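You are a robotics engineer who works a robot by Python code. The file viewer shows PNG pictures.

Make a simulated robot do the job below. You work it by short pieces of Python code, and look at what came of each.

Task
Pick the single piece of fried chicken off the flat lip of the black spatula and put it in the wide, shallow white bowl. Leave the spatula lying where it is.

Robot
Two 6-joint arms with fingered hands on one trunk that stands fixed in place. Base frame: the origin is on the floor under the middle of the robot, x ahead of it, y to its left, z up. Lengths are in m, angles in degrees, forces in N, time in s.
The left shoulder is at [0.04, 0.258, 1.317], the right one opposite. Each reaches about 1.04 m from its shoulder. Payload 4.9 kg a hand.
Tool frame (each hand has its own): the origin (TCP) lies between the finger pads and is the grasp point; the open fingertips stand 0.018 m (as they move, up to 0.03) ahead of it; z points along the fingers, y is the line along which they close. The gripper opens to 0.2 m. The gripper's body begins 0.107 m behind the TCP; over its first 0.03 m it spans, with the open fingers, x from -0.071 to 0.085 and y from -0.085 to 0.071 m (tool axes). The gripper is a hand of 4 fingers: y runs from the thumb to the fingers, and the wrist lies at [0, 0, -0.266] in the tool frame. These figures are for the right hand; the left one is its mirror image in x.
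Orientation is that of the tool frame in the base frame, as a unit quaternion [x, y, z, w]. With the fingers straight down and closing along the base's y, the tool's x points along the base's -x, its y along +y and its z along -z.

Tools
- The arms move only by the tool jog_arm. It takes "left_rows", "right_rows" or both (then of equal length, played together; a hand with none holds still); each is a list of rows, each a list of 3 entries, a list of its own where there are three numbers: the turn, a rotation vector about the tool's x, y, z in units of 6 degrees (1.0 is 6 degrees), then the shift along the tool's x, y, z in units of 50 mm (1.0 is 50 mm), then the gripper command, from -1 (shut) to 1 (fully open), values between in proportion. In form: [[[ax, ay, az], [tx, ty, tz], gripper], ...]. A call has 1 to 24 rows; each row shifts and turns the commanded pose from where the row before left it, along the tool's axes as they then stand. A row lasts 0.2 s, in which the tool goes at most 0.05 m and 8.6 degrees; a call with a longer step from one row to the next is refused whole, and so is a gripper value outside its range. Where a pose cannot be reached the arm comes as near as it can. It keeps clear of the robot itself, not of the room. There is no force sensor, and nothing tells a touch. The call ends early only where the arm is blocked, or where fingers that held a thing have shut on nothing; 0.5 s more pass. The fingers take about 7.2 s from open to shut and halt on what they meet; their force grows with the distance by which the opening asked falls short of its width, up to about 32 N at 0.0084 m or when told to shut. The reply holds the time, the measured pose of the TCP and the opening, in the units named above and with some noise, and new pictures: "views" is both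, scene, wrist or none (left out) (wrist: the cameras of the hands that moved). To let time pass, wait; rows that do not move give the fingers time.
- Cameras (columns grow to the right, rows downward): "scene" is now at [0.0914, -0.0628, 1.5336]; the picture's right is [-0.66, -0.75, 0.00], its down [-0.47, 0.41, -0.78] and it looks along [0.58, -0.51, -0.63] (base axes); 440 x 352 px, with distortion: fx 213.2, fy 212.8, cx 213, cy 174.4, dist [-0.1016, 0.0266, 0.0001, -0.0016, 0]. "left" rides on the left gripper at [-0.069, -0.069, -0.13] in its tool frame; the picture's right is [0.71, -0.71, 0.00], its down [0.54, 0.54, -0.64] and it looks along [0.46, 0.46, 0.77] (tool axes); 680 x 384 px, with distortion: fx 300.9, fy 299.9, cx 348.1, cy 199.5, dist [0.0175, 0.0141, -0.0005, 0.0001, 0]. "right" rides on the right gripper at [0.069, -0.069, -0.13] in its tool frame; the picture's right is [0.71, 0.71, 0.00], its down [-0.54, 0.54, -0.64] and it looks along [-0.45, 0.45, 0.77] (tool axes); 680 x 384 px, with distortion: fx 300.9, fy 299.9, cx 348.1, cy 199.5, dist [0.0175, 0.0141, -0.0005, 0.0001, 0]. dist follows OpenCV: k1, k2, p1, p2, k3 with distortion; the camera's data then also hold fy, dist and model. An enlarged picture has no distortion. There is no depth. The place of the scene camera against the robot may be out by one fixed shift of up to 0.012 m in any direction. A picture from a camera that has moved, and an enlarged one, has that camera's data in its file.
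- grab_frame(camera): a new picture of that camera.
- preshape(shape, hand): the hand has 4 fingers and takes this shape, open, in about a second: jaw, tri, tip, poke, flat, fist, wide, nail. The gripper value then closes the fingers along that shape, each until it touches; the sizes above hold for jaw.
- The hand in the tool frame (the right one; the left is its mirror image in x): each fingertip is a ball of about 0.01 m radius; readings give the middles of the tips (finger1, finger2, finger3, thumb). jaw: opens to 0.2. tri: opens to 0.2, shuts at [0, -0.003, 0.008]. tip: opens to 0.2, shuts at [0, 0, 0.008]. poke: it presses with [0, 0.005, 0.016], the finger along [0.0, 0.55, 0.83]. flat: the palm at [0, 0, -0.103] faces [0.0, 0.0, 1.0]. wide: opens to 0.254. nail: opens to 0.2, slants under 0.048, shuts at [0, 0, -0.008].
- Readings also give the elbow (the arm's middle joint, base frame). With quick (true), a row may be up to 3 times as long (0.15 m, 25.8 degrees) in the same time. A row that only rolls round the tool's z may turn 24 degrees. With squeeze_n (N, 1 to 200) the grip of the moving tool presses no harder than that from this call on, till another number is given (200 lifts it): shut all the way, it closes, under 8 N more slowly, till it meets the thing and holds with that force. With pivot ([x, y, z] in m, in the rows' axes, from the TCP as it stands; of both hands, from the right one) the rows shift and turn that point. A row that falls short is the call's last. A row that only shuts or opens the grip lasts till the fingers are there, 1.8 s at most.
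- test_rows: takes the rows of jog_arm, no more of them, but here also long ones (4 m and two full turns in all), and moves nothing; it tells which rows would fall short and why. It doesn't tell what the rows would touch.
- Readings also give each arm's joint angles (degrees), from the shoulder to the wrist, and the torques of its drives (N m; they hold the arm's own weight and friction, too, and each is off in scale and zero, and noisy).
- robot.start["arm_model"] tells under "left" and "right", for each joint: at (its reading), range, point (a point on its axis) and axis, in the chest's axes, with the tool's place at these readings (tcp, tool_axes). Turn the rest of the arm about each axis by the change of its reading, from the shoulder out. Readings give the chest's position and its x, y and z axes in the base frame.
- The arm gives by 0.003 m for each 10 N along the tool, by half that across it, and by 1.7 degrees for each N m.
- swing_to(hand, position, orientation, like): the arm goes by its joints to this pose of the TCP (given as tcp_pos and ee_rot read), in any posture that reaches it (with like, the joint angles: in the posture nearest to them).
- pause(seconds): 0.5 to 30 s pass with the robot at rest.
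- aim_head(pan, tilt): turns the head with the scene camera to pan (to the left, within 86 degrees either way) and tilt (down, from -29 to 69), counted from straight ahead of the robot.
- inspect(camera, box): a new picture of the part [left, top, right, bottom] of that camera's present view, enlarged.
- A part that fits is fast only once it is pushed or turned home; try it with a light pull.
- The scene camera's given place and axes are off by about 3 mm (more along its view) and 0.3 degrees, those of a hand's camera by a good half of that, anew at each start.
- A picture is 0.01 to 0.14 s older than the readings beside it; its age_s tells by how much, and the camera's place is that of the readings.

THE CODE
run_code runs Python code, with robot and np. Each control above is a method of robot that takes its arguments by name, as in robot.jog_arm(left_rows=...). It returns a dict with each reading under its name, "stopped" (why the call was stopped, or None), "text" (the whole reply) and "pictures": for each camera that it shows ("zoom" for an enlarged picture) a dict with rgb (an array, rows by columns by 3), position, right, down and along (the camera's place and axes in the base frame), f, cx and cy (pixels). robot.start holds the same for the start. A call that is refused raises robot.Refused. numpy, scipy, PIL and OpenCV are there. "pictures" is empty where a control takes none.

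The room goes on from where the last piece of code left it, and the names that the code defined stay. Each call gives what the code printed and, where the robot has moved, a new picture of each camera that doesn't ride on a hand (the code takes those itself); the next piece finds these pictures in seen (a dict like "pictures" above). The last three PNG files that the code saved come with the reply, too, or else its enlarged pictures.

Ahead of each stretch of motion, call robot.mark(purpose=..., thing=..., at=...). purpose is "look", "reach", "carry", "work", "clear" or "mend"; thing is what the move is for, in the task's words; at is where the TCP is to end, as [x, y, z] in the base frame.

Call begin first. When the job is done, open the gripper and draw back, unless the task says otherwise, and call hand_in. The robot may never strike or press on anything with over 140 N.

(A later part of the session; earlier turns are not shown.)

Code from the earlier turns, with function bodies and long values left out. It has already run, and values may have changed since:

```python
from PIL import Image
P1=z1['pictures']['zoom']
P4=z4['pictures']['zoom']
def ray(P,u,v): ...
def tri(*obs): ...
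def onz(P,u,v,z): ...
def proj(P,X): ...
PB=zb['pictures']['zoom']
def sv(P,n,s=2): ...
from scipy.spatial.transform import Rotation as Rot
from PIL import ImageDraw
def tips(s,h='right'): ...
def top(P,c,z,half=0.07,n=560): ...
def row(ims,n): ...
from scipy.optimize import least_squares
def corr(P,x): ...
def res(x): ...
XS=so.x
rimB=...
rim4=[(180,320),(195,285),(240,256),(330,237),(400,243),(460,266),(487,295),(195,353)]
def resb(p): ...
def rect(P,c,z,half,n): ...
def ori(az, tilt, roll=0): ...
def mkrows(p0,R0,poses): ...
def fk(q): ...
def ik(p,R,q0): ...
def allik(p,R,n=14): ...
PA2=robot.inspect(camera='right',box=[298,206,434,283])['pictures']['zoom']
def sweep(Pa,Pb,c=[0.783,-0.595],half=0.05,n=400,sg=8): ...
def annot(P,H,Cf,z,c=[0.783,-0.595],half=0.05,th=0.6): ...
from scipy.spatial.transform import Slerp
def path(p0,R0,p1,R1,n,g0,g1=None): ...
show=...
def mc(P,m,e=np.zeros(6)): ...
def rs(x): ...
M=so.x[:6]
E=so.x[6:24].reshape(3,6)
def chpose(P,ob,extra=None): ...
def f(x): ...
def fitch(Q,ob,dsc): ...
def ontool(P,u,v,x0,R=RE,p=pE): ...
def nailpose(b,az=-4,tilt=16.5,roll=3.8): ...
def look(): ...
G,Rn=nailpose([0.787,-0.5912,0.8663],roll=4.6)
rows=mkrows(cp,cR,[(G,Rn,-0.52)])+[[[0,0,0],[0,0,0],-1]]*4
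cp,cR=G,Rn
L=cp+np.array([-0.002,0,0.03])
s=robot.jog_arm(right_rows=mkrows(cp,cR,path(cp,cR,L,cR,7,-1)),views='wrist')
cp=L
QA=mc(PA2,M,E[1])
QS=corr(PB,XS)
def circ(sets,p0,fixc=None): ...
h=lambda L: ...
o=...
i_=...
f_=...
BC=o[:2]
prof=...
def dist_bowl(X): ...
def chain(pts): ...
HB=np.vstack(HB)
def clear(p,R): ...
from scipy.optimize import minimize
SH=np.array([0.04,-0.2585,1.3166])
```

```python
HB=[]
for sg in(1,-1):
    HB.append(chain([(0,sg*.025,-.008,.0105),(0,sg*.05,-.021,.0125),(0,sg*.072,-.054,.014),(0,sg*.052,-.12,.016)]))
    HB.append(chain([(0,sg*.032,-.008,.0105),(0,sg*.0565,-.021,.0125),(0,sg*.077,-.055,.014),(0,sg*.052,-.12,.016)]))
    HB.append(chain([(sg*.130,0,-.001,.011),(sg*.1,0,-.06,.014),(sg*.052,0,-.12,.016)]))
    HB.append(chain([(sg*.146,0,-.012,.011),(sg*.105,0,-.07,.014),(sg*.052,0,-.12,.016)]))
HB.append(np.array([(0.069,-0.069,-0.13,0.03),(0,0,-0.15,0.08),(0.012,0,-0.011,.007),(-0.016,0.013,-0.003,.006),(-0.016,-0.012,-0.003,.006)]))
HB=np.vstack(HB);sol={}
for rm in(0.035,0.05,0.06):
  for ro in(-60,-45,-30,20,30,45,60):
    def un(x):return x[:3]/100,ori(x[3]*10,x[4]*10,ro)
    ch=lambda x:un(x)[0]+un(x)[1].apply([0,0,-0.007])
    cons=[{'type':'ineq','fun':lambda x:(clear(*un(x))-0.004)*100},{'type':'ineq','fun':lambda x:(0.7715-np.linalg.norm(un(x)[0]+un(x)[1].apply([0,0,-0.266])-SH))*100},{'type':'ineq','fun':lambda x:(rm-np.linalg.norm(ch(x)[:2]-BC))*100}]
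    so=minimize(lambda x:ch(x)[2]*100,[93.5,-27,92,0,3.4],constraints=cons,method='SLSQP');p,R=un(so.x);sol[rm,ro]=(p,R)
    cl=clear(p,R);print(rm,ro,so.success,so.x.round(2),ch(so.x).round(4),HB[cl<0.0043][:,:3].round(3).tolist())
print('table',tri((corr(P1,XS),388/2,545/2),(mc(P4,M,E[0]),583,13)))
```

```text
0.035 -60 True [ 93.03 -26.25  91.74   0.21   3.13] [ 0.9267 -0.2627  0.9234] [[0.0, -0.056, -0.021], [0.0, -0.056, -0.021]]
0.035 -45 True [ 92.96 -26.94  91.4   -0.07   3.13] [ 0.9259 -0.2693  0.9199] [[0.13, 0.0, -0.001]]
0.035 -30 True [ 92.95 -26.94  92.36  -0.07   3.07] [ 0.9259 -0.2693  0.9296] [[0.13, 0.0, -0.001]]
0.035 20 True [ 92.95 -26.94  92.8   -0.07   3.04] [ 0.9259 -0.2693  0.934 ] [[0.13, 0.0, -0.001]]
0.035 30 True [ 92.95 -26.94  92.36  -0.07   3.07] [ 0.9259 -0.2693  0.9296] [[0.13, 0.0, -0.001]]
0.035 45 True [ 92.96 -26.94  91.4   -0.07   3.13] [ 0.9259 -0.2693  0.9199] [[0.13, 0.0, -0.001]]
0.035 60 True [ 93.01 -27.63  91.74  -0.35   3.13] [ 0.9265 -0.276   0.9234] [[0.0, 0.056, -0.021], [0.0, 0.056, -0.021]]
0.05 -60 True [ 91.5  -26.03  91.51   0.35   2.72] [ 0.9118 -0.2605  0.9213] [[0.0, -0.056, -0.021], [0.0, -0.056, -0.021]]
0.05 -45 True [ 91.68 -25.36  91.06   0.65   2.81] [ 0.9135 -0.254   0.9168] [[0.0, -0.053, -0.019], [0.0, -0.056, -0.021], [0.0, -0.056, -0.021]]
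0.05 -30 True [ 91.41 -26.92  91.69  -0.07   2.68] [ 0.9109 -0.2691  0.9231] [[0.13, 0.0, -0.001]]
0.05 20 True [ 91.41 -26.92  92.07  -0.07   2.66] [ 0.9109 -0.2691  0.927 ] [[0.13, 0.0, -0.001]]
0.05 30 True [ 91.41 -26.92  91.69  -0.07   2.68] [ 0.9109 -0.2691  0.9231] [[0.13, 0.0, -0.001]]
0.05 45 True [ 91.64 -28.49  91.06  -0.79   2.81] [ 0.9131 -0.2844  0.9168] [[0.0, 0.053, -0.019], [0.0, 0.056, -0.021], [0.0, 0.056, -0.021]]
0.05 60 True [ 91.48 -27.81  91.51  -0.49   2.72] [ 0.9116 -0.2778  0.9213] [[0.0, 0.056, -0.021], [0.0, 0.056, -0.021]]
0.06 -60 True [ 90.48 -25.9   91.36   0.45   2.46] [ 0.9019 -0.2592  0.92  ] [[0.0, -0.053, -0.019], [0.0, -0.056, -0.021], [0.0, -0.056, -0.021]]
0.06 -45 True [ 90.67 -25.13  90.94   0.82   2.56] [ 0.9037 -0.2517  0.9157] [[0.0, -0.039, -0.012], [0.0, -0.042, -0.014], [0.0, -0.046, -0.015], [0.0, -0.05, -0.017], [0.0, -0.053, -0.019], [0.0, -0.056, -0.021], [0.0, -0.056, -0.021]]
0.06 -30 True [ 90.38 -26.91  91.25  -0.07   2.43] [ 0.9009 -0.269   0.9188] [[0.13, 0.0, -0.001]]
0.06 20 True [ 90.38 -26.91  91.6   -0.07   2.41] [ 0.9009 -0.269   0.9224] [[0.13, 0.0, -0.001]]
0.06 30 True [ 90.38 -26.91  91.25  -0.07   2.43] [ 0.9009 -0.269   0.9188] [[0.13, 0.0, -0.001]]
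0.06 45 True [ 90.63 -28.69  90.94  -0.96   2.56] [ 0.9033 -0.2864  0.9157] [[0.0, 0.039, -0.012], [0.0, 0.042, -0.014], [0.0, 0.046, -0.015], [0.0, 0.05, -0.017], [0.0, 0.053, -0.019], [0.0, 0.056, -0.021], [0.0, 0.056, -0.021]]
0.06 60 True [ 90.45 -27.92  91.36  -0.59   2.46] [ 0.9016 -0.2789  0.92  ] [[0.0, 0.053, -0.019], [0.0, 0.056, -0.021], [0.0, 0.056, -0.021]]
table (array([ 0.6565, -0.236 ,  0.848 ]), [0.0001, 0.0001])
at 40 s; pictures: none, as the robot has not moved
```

```python
PRl=np.array([0.9165,-0.279,0.9115]);RRl=ori(-5,28.5,41)
print(clear(PRl,RRl).min(),ik(PRl,RRl,[60,1,0,20,12,-60,-110]))
e_=PRl+[0,0,0.015]
B=[cp,cp+np.array([0,0.01,0.12]),e_+np.array([-0.025,-0.05,0.055]),e_];sl=Slerp([0,1],Rot.concatenate([cR,RRl]));poses=[]
n=20
for k in range(1,n+1):
    u=k/n;a=u*u*(3-2*u);p=(1-a)**3*B[0]+3*a*(1-a)**2*B[1]+3*a*a*(1-a)*B[2]+a**3*B[3];R=sl(a*a*(3-2*a));poses.append((p,R,-1))
    print(p.round(3),clear(p,R).min().round(3),(p+R.apply([.133,0,-.002])).round(3),np.linalg.norm(p+R.apply([0,0,-.266])-SH).round(3))
rows=mkrows(cp,cR,poses)
t=robot.test_rows(right_rows=rows+mkrows(e_,RRl,[(PRl,RRl,-1)]))['text'];print(t)
print(max(np.linalg.norm(r_[1]) for r_ in rows),max(np.linalg.norm(r_[0])*6 for r_ in rows))
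```

```text
0.002563699717492828 (array([  66.02576381,    0.71998164,    0.        ,   21.5016974 ,   17.00839252,  -69.46858786, -106.82532206]), np.float64(8.227611852691118e-13))
[ 0.787 -0.592  0.891] -0.008 [ 0.659 -0.586  0.855] 0.76
[ 0.787 -0.591  0.898] -0.001 [ 0.659 -0.585  0.863] 0.758
[ 0.788 -0.588  0.909] 0.01 [ 0.66  -0.582  0.873] 0.755
[ 0.79  -0.581  0.921] 0.022 [ 0.663 -0.578  0.885] 0.751
[ 0.794 -0.571  0.935] 0.034 [ 0.666 -0.571  0.897] 0.746
[ 0.8   -0.556  0.947] 0.046 [ 0.673 -0.561  0.909] 0.741
[ 0.808 -0.536  0.958] 0.055 [ 0.681 -0.547  0.918] 0.736
[ 0.818 -0.511  0.966] 0.062 [ 0.693 -0.53   0.925] 0.731
[ 0.83  -0.482  0.971] 0.066 [ 0.707 -0.511  0.929] 0.728
[ 0.842 -0.45   0.973] 0.066 [ 0.723 -0.489  0.929] 0.727
[ 0.856 -0.419  0.972] 0.065 [ 0.74  -0.467  0.928] 0.729
[ 0.869 -0.388  0.969] 0.061 [ 0.757 -0.445  0.923] 0.732
[ 0.881 -0.36   0.964] 0.055 [ 0.774 -0.424  0.918] 0.737
[ 0.891 -0.335  0.957] 0.048 [ 0.788 -0.406  0.911] 0.743
[ 0.9   -0.316  0.95 ] 0.041 [ 0.799 -0.39   0.904] 0.749
[ 0.906 -0.301  0.943] 0.034 [ 0.808 -0.378  0.896] 0.755
[ 0.911 -0.29   0.936] 0.027 [ 0.814 -0.369  0.89 ] 0.76
[ 0.914 -0.284  0.931] 0.022 [ 0.818 -0.363  0.885] 0.763
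[ 0.916 -0.28   0.928] 0.019 [ 0.82  -0.359  0.882] 0.765
[ 0.916 -0.279  0.926] 0.018 [ 0.82  -0.358  0.88 ] 0.766
every row is in reach
right fingertips at the last pose, as now bent (base frame): [[0.816, -0.359, 0.866], [0.9, -0.258, 0.91], [1.009, -0.199, 0.959], [0.925, -0.297, 0.925]]
0.6904391160287406 4.4777564229451094
at 40 s; pictures: scene
```

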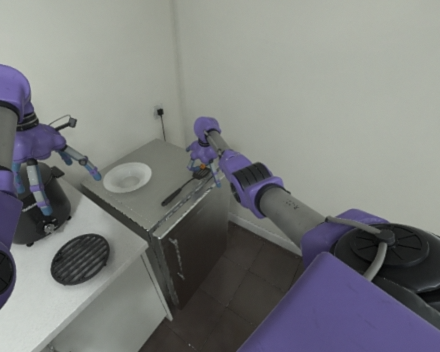

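```python
robot.mark(purpose='carry',thing='piece of fried chicken',at=PRl.tolist())
s=robot.jog_arm(right_rows=rows,views='wrist');cp,cR=e_,RRl
show(s);print(tips(s))
P=mc(s['pictures']['right'],M);im=Image.fromarray(P['rgb']).resize((1360,768),Image.LANCZOS);d=ImageDraw.Draw(im)
for cc in(o,i_,f_):
    for a in np.linspace(0,2*np.pi,48):
        u,v=proj(P,[cc[0]+cc[3]*np.cos(a),cc[1]+cc[3]*np.sin(a),cc[2]])*2;d.ellipse([u-2,v-2,u+2,v+2],fill='red')
im.save('a.png')
sv(robot.inspect(camera='scene',box=[80,120,190,208])['pictures']['zoom'],'b.png')
```

```text
None [('right_tcp_pos', [0.9166, -0.2793, 0.9261]), ('right_ee_rot', [-0.301, 0.921, -0.097, 0.226]), ('right_finger_gap', 0.0295), ('right_shape', 'nail'), ('right_fingertips', [[0.1312, 0.0002, -0.0018], [-0.0004, 0.0237, -0.0091], [-0.1323, 0.0003, -0.0022], [0.0, -0.0236, -0.0089]]), ('right_joint angles', [65.1, 0.6, 0.0, 25.4, 18.1, -73.1, -105.7]), ('right_joint torques', [36.69, -0.51, 1.75, 13.89, -0.28, 0.82, 0.12]), ('right_elbow', [0.3916, -0.2637, 1.1905])]
[[ 0.82164388 -0.35761125  0.88063128]
 [ 0.90045471 -0.25971607  0.92677766]
 [ 1.01018872 -0.19975967  0.975321  ]
 [ 0.92443068 -0.29779676  0.94135518]]
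at 45 s; pictures: scene, a.png, b.png
```

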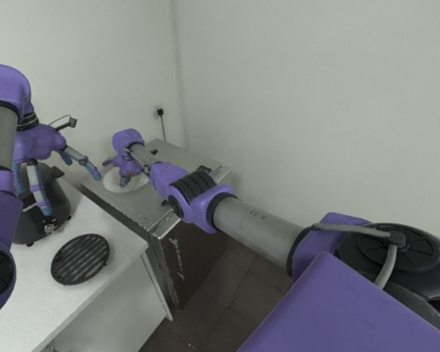

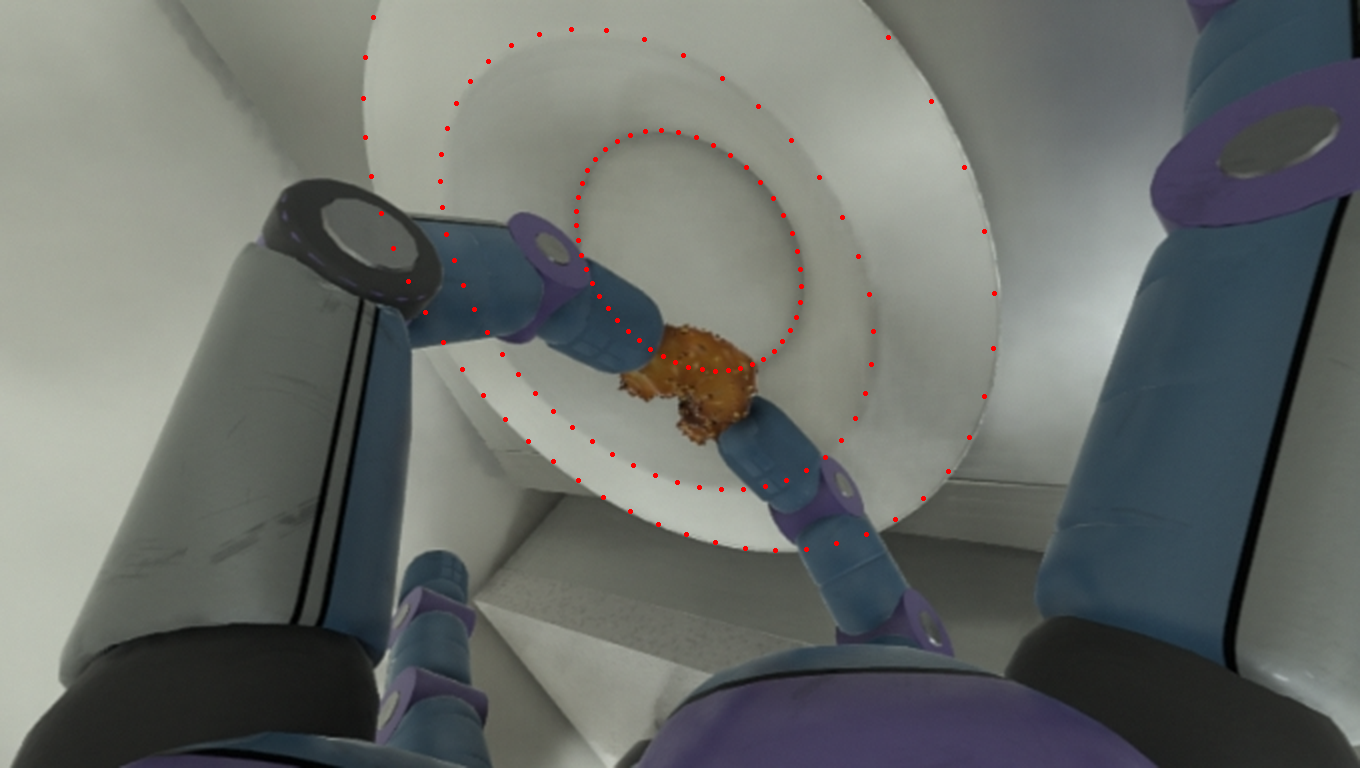

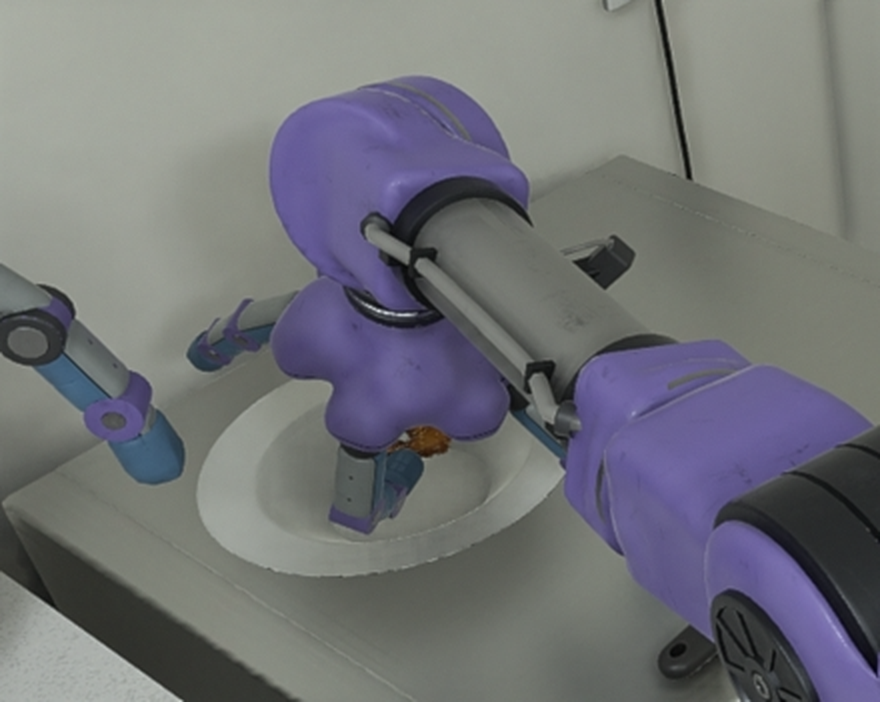

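```python
PRl2=PRl+[0.002,0,0]
s=robot.jog_arm(right_rows=mkrows(cp,cR,path(cp,cR,PRl2,RRl,4,-1)));cp=PRl2;show(s)
robot.mark(purpose='clear',thing='piece of fried chicken',at=PRl2.tolist())
s=robot.jog_arm(right_rows=[[[0,0,0],[0,0,0],-0.55]]*3,views='wrist');show(s)
sv(s['pictures']['right'],'a.png')
sv(robot.inspect(camera='scene',box=[80,120,190,208])['pictures']['zoom'],'b.png')
```

```text
None [('right_tcp_pos', [0.9165, -0.2771, 0.9104]), ('right_ee_rot', [-0.3, 0.922, -0.098, 0.225]), ('right_finger_gap', 0.0295), ('right_shape', 'nail'), ('right_fingertips', [[0.1312, 0.0002, -0.0018], [-0.0004, 0.0237, -0.0091], [-0.1323, 0.0003, -0.0022], [0.0, -0.0236, -0.0089]]), ('right_joint angles', [66.7, 0.6, 0.0, 20.0, 16.4, -68.6, -107.0]), ('right_joint torques', [36.8, -0.94, 1.01, 13.53, -0.2, 0.81, 0.18]), ('right_elbow', [0.3963, -0.2611, 1.1999])]
None [('right_tcp_pos', [0.9167, -0.2769, 0.9105]), ('right_ee_rot', [-0.301, 0.921, -0.097, 0.226]), ('right_finger_gap', 0.0467), ('right_shape', 'nail'), ('right_fingertips', [[0.1462, 0.0003, -0.0129], [-0.001, 0.0322, -0.0074], [-0.1443, 0.0008, -0.0117], [0.0006, -0.0317, -0.0079]]), ('right_joint angles', [66.7, 0.6, 0.0, 20.1, 16.4, -68.6, -107.0]), ('right_joint torques', [36.7, -0.18, 1.83, 13.52, -0.15, 0.82, 0.15]), ('right_elbow', [0.3963, -0.2611, 1.1999])]
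at 48 s; pictures: scene, a.png, b.png
```

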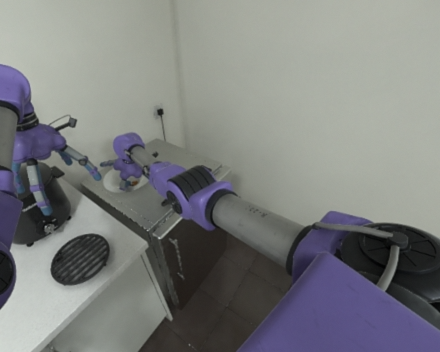

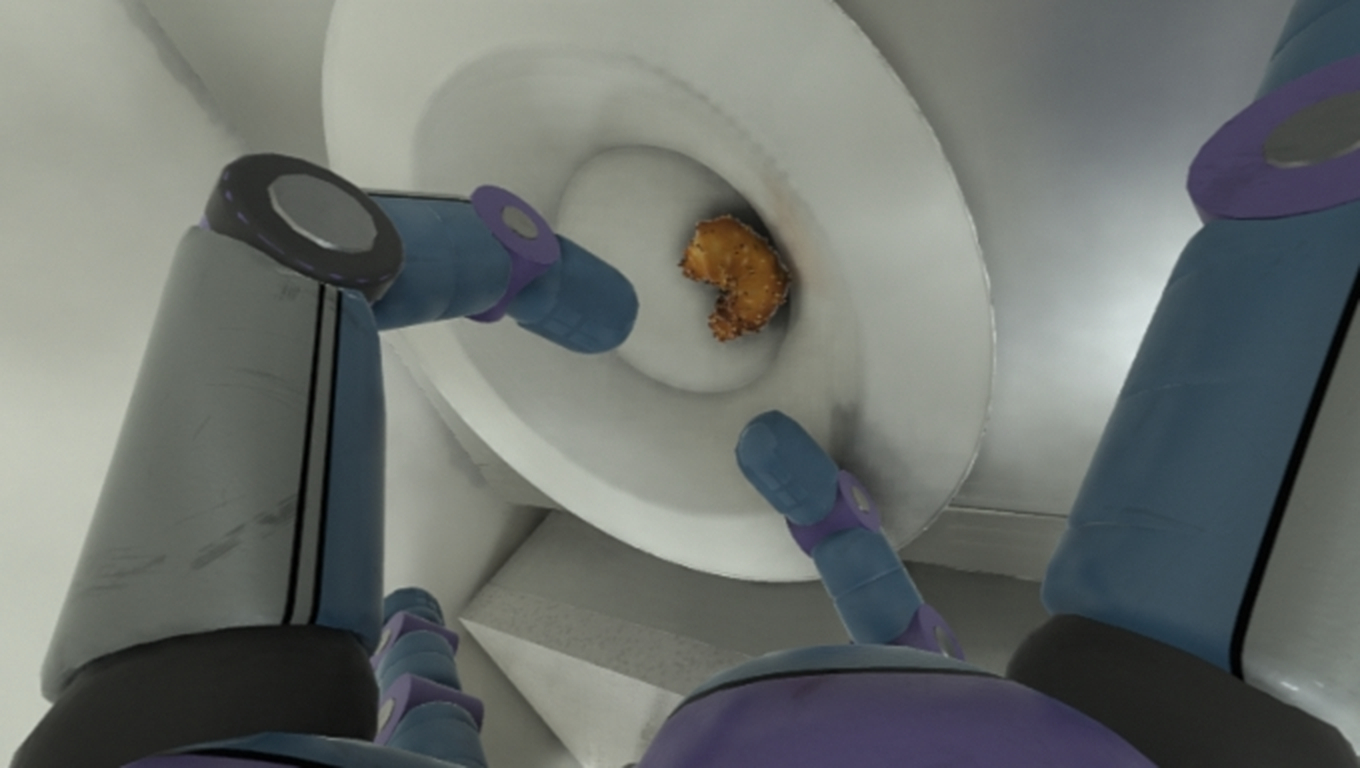

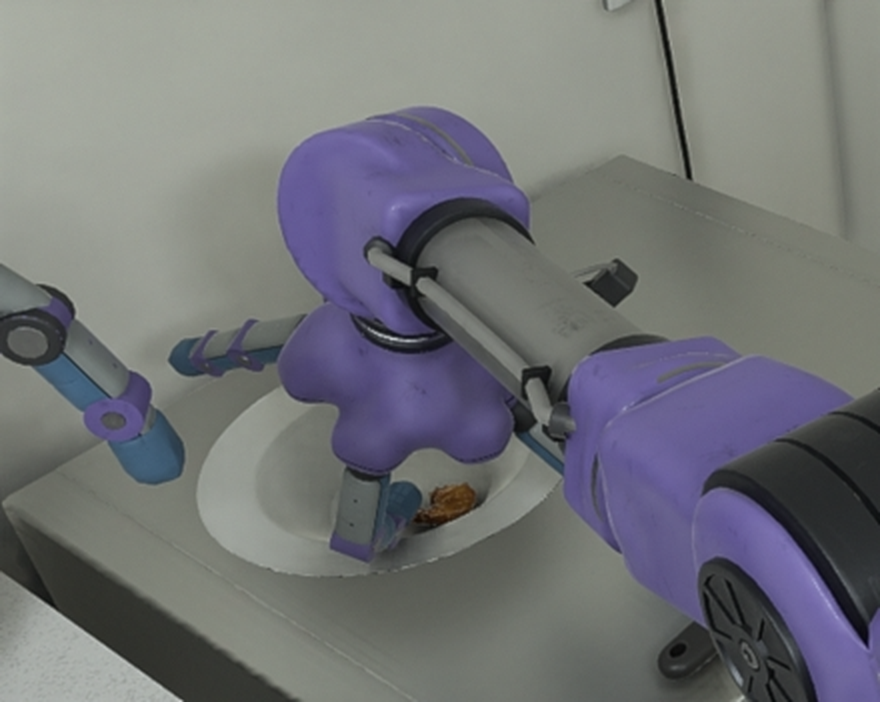

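```python
e_=np.array([0.73,-0.48,1.06]);Re=ori(-12,26,41)
B=[cp,cp+np.array([-0.015,0,0.11]),e_+np.array([0.08,0.1,0.0]),e_];sl=Slerp([0,1],Rot.concatenate([cR,Re]));poses=[]
n=18
for k in range(1,n+1):
    u=k/n;a=u*u*(3-2*u);p=(1-a)**3*B[0]+3*a*(1-a)**2*B[1]+3*a*a*(1-a)*B[2]+a**3*B[3];poses.append((p,sl(a),-0.55 if p[2]<0.965 else 1))
rows=mkrows(cp,cR,poses)+[[[0,0,0],[0,0,0],1]]*2
t=robot.test_rows(right_rows=rows)['text'];print(t)
if t.startswith('every'):
    robot.mark(purpose='clear',thing='white bowl',at=e_.tolist())
    s=robot.jog_arm(right_rows=rows,views='wrist');show(s)
    sv(s['pictures']['right'],'a.png')
    Pw=robot.inspect(camera='scene',box=[90,130,240,250])['pictures']['zoom']
    row([Image.fromarray(p['rgb']).resize((880,702),Image.LANCZOS) for p in (P1,Pw)],'b.png')
```

```text
every row is in reach
right fingertips at the last pose, as now bent (base frame): [[0.607, -0.551, 1.023], [0.714, -0.45, 1.058], [0.84, -0.405, 1.118], [0.74, -0.506, 1.076]]
None [('right_tcp_pos', [0.7283, -0.4805, 1.0599]), ('right_ee_rot', [-0.245, 0.943, -0.103, 0.201]), ('right_finger_gap', 0.1993), ('right_shape', 'nail'), ('right_fingertips', [[0.1462, 0.0003, -0.0129], [0.0003, 0.1103, 0.0076], [-0.1462, -0.0003, -0.0136], [0.0, -0.1096, 0.0083]]), ('right_joint angles', [40.2, 27.0, 0.0, 86.2, 65.6, -126.2, -78.6]), ('right_joint torques', [27.25, 8.42, 0.98, 10.32, -0.34, 0.44, 0.12]), ('right_elbow', [0.2789, -0.4274, 1.0844])]
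at 52 s; pictures: scene, a.png, b.png
```

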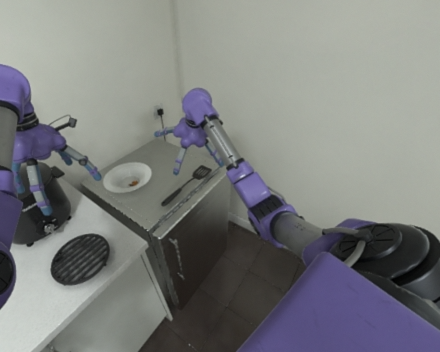

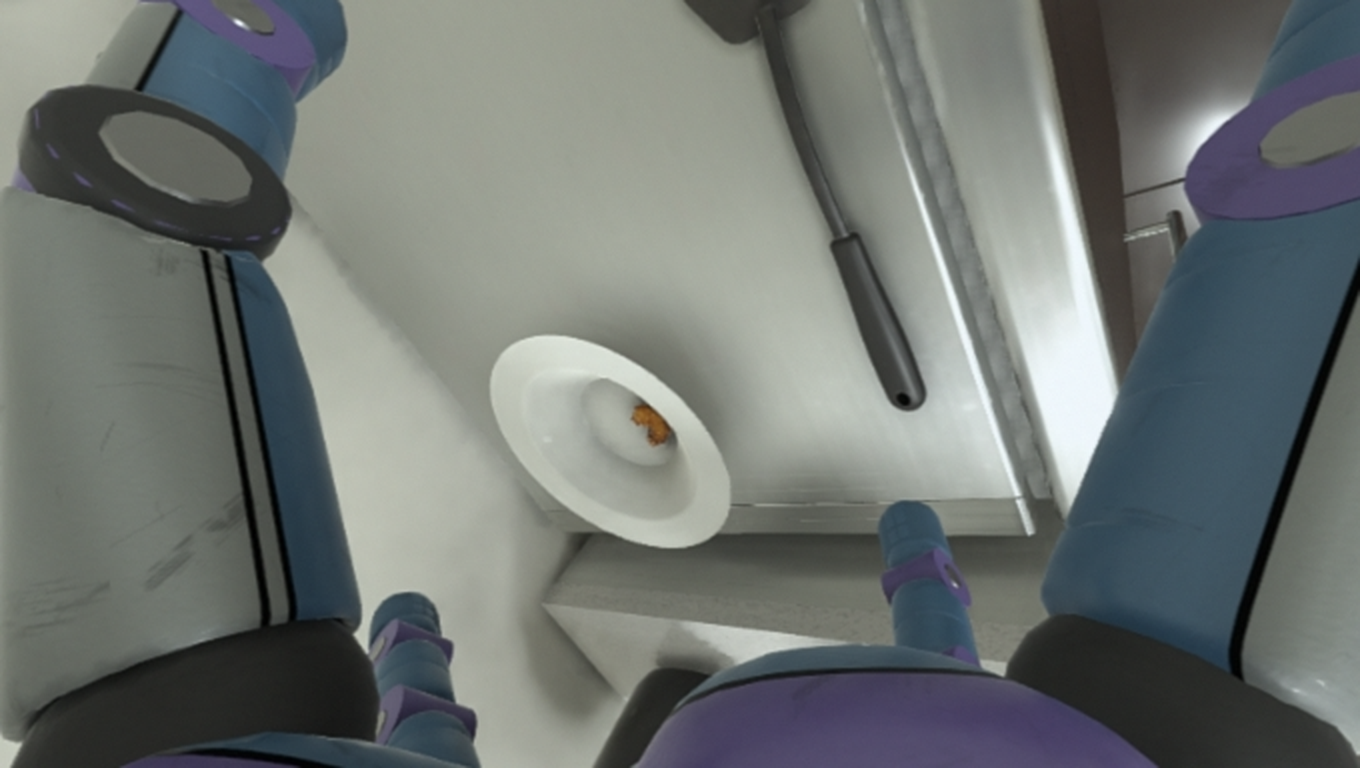

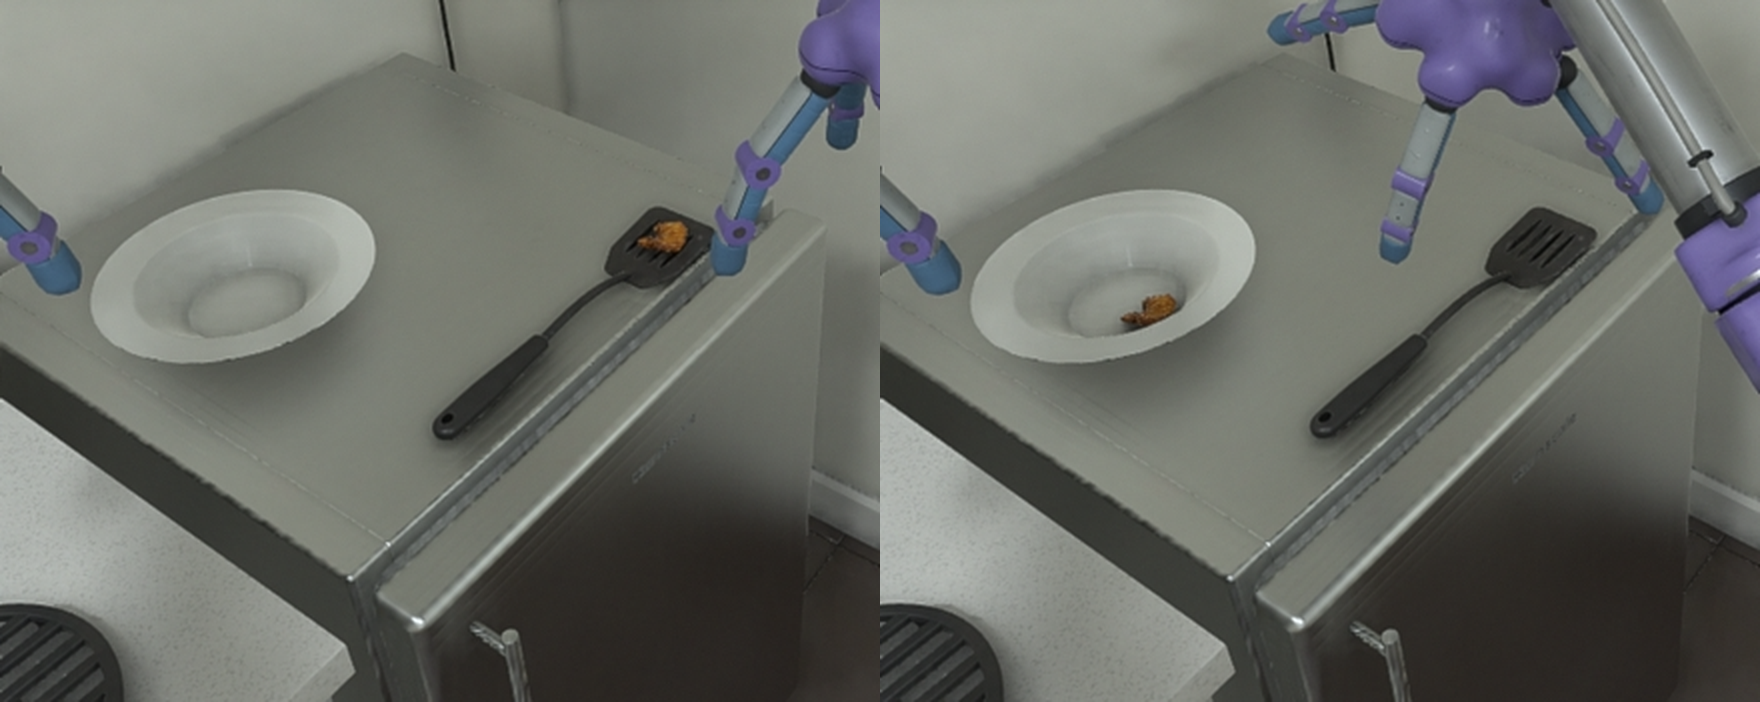

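Request:
hand_in()

```text
Handed in.
```

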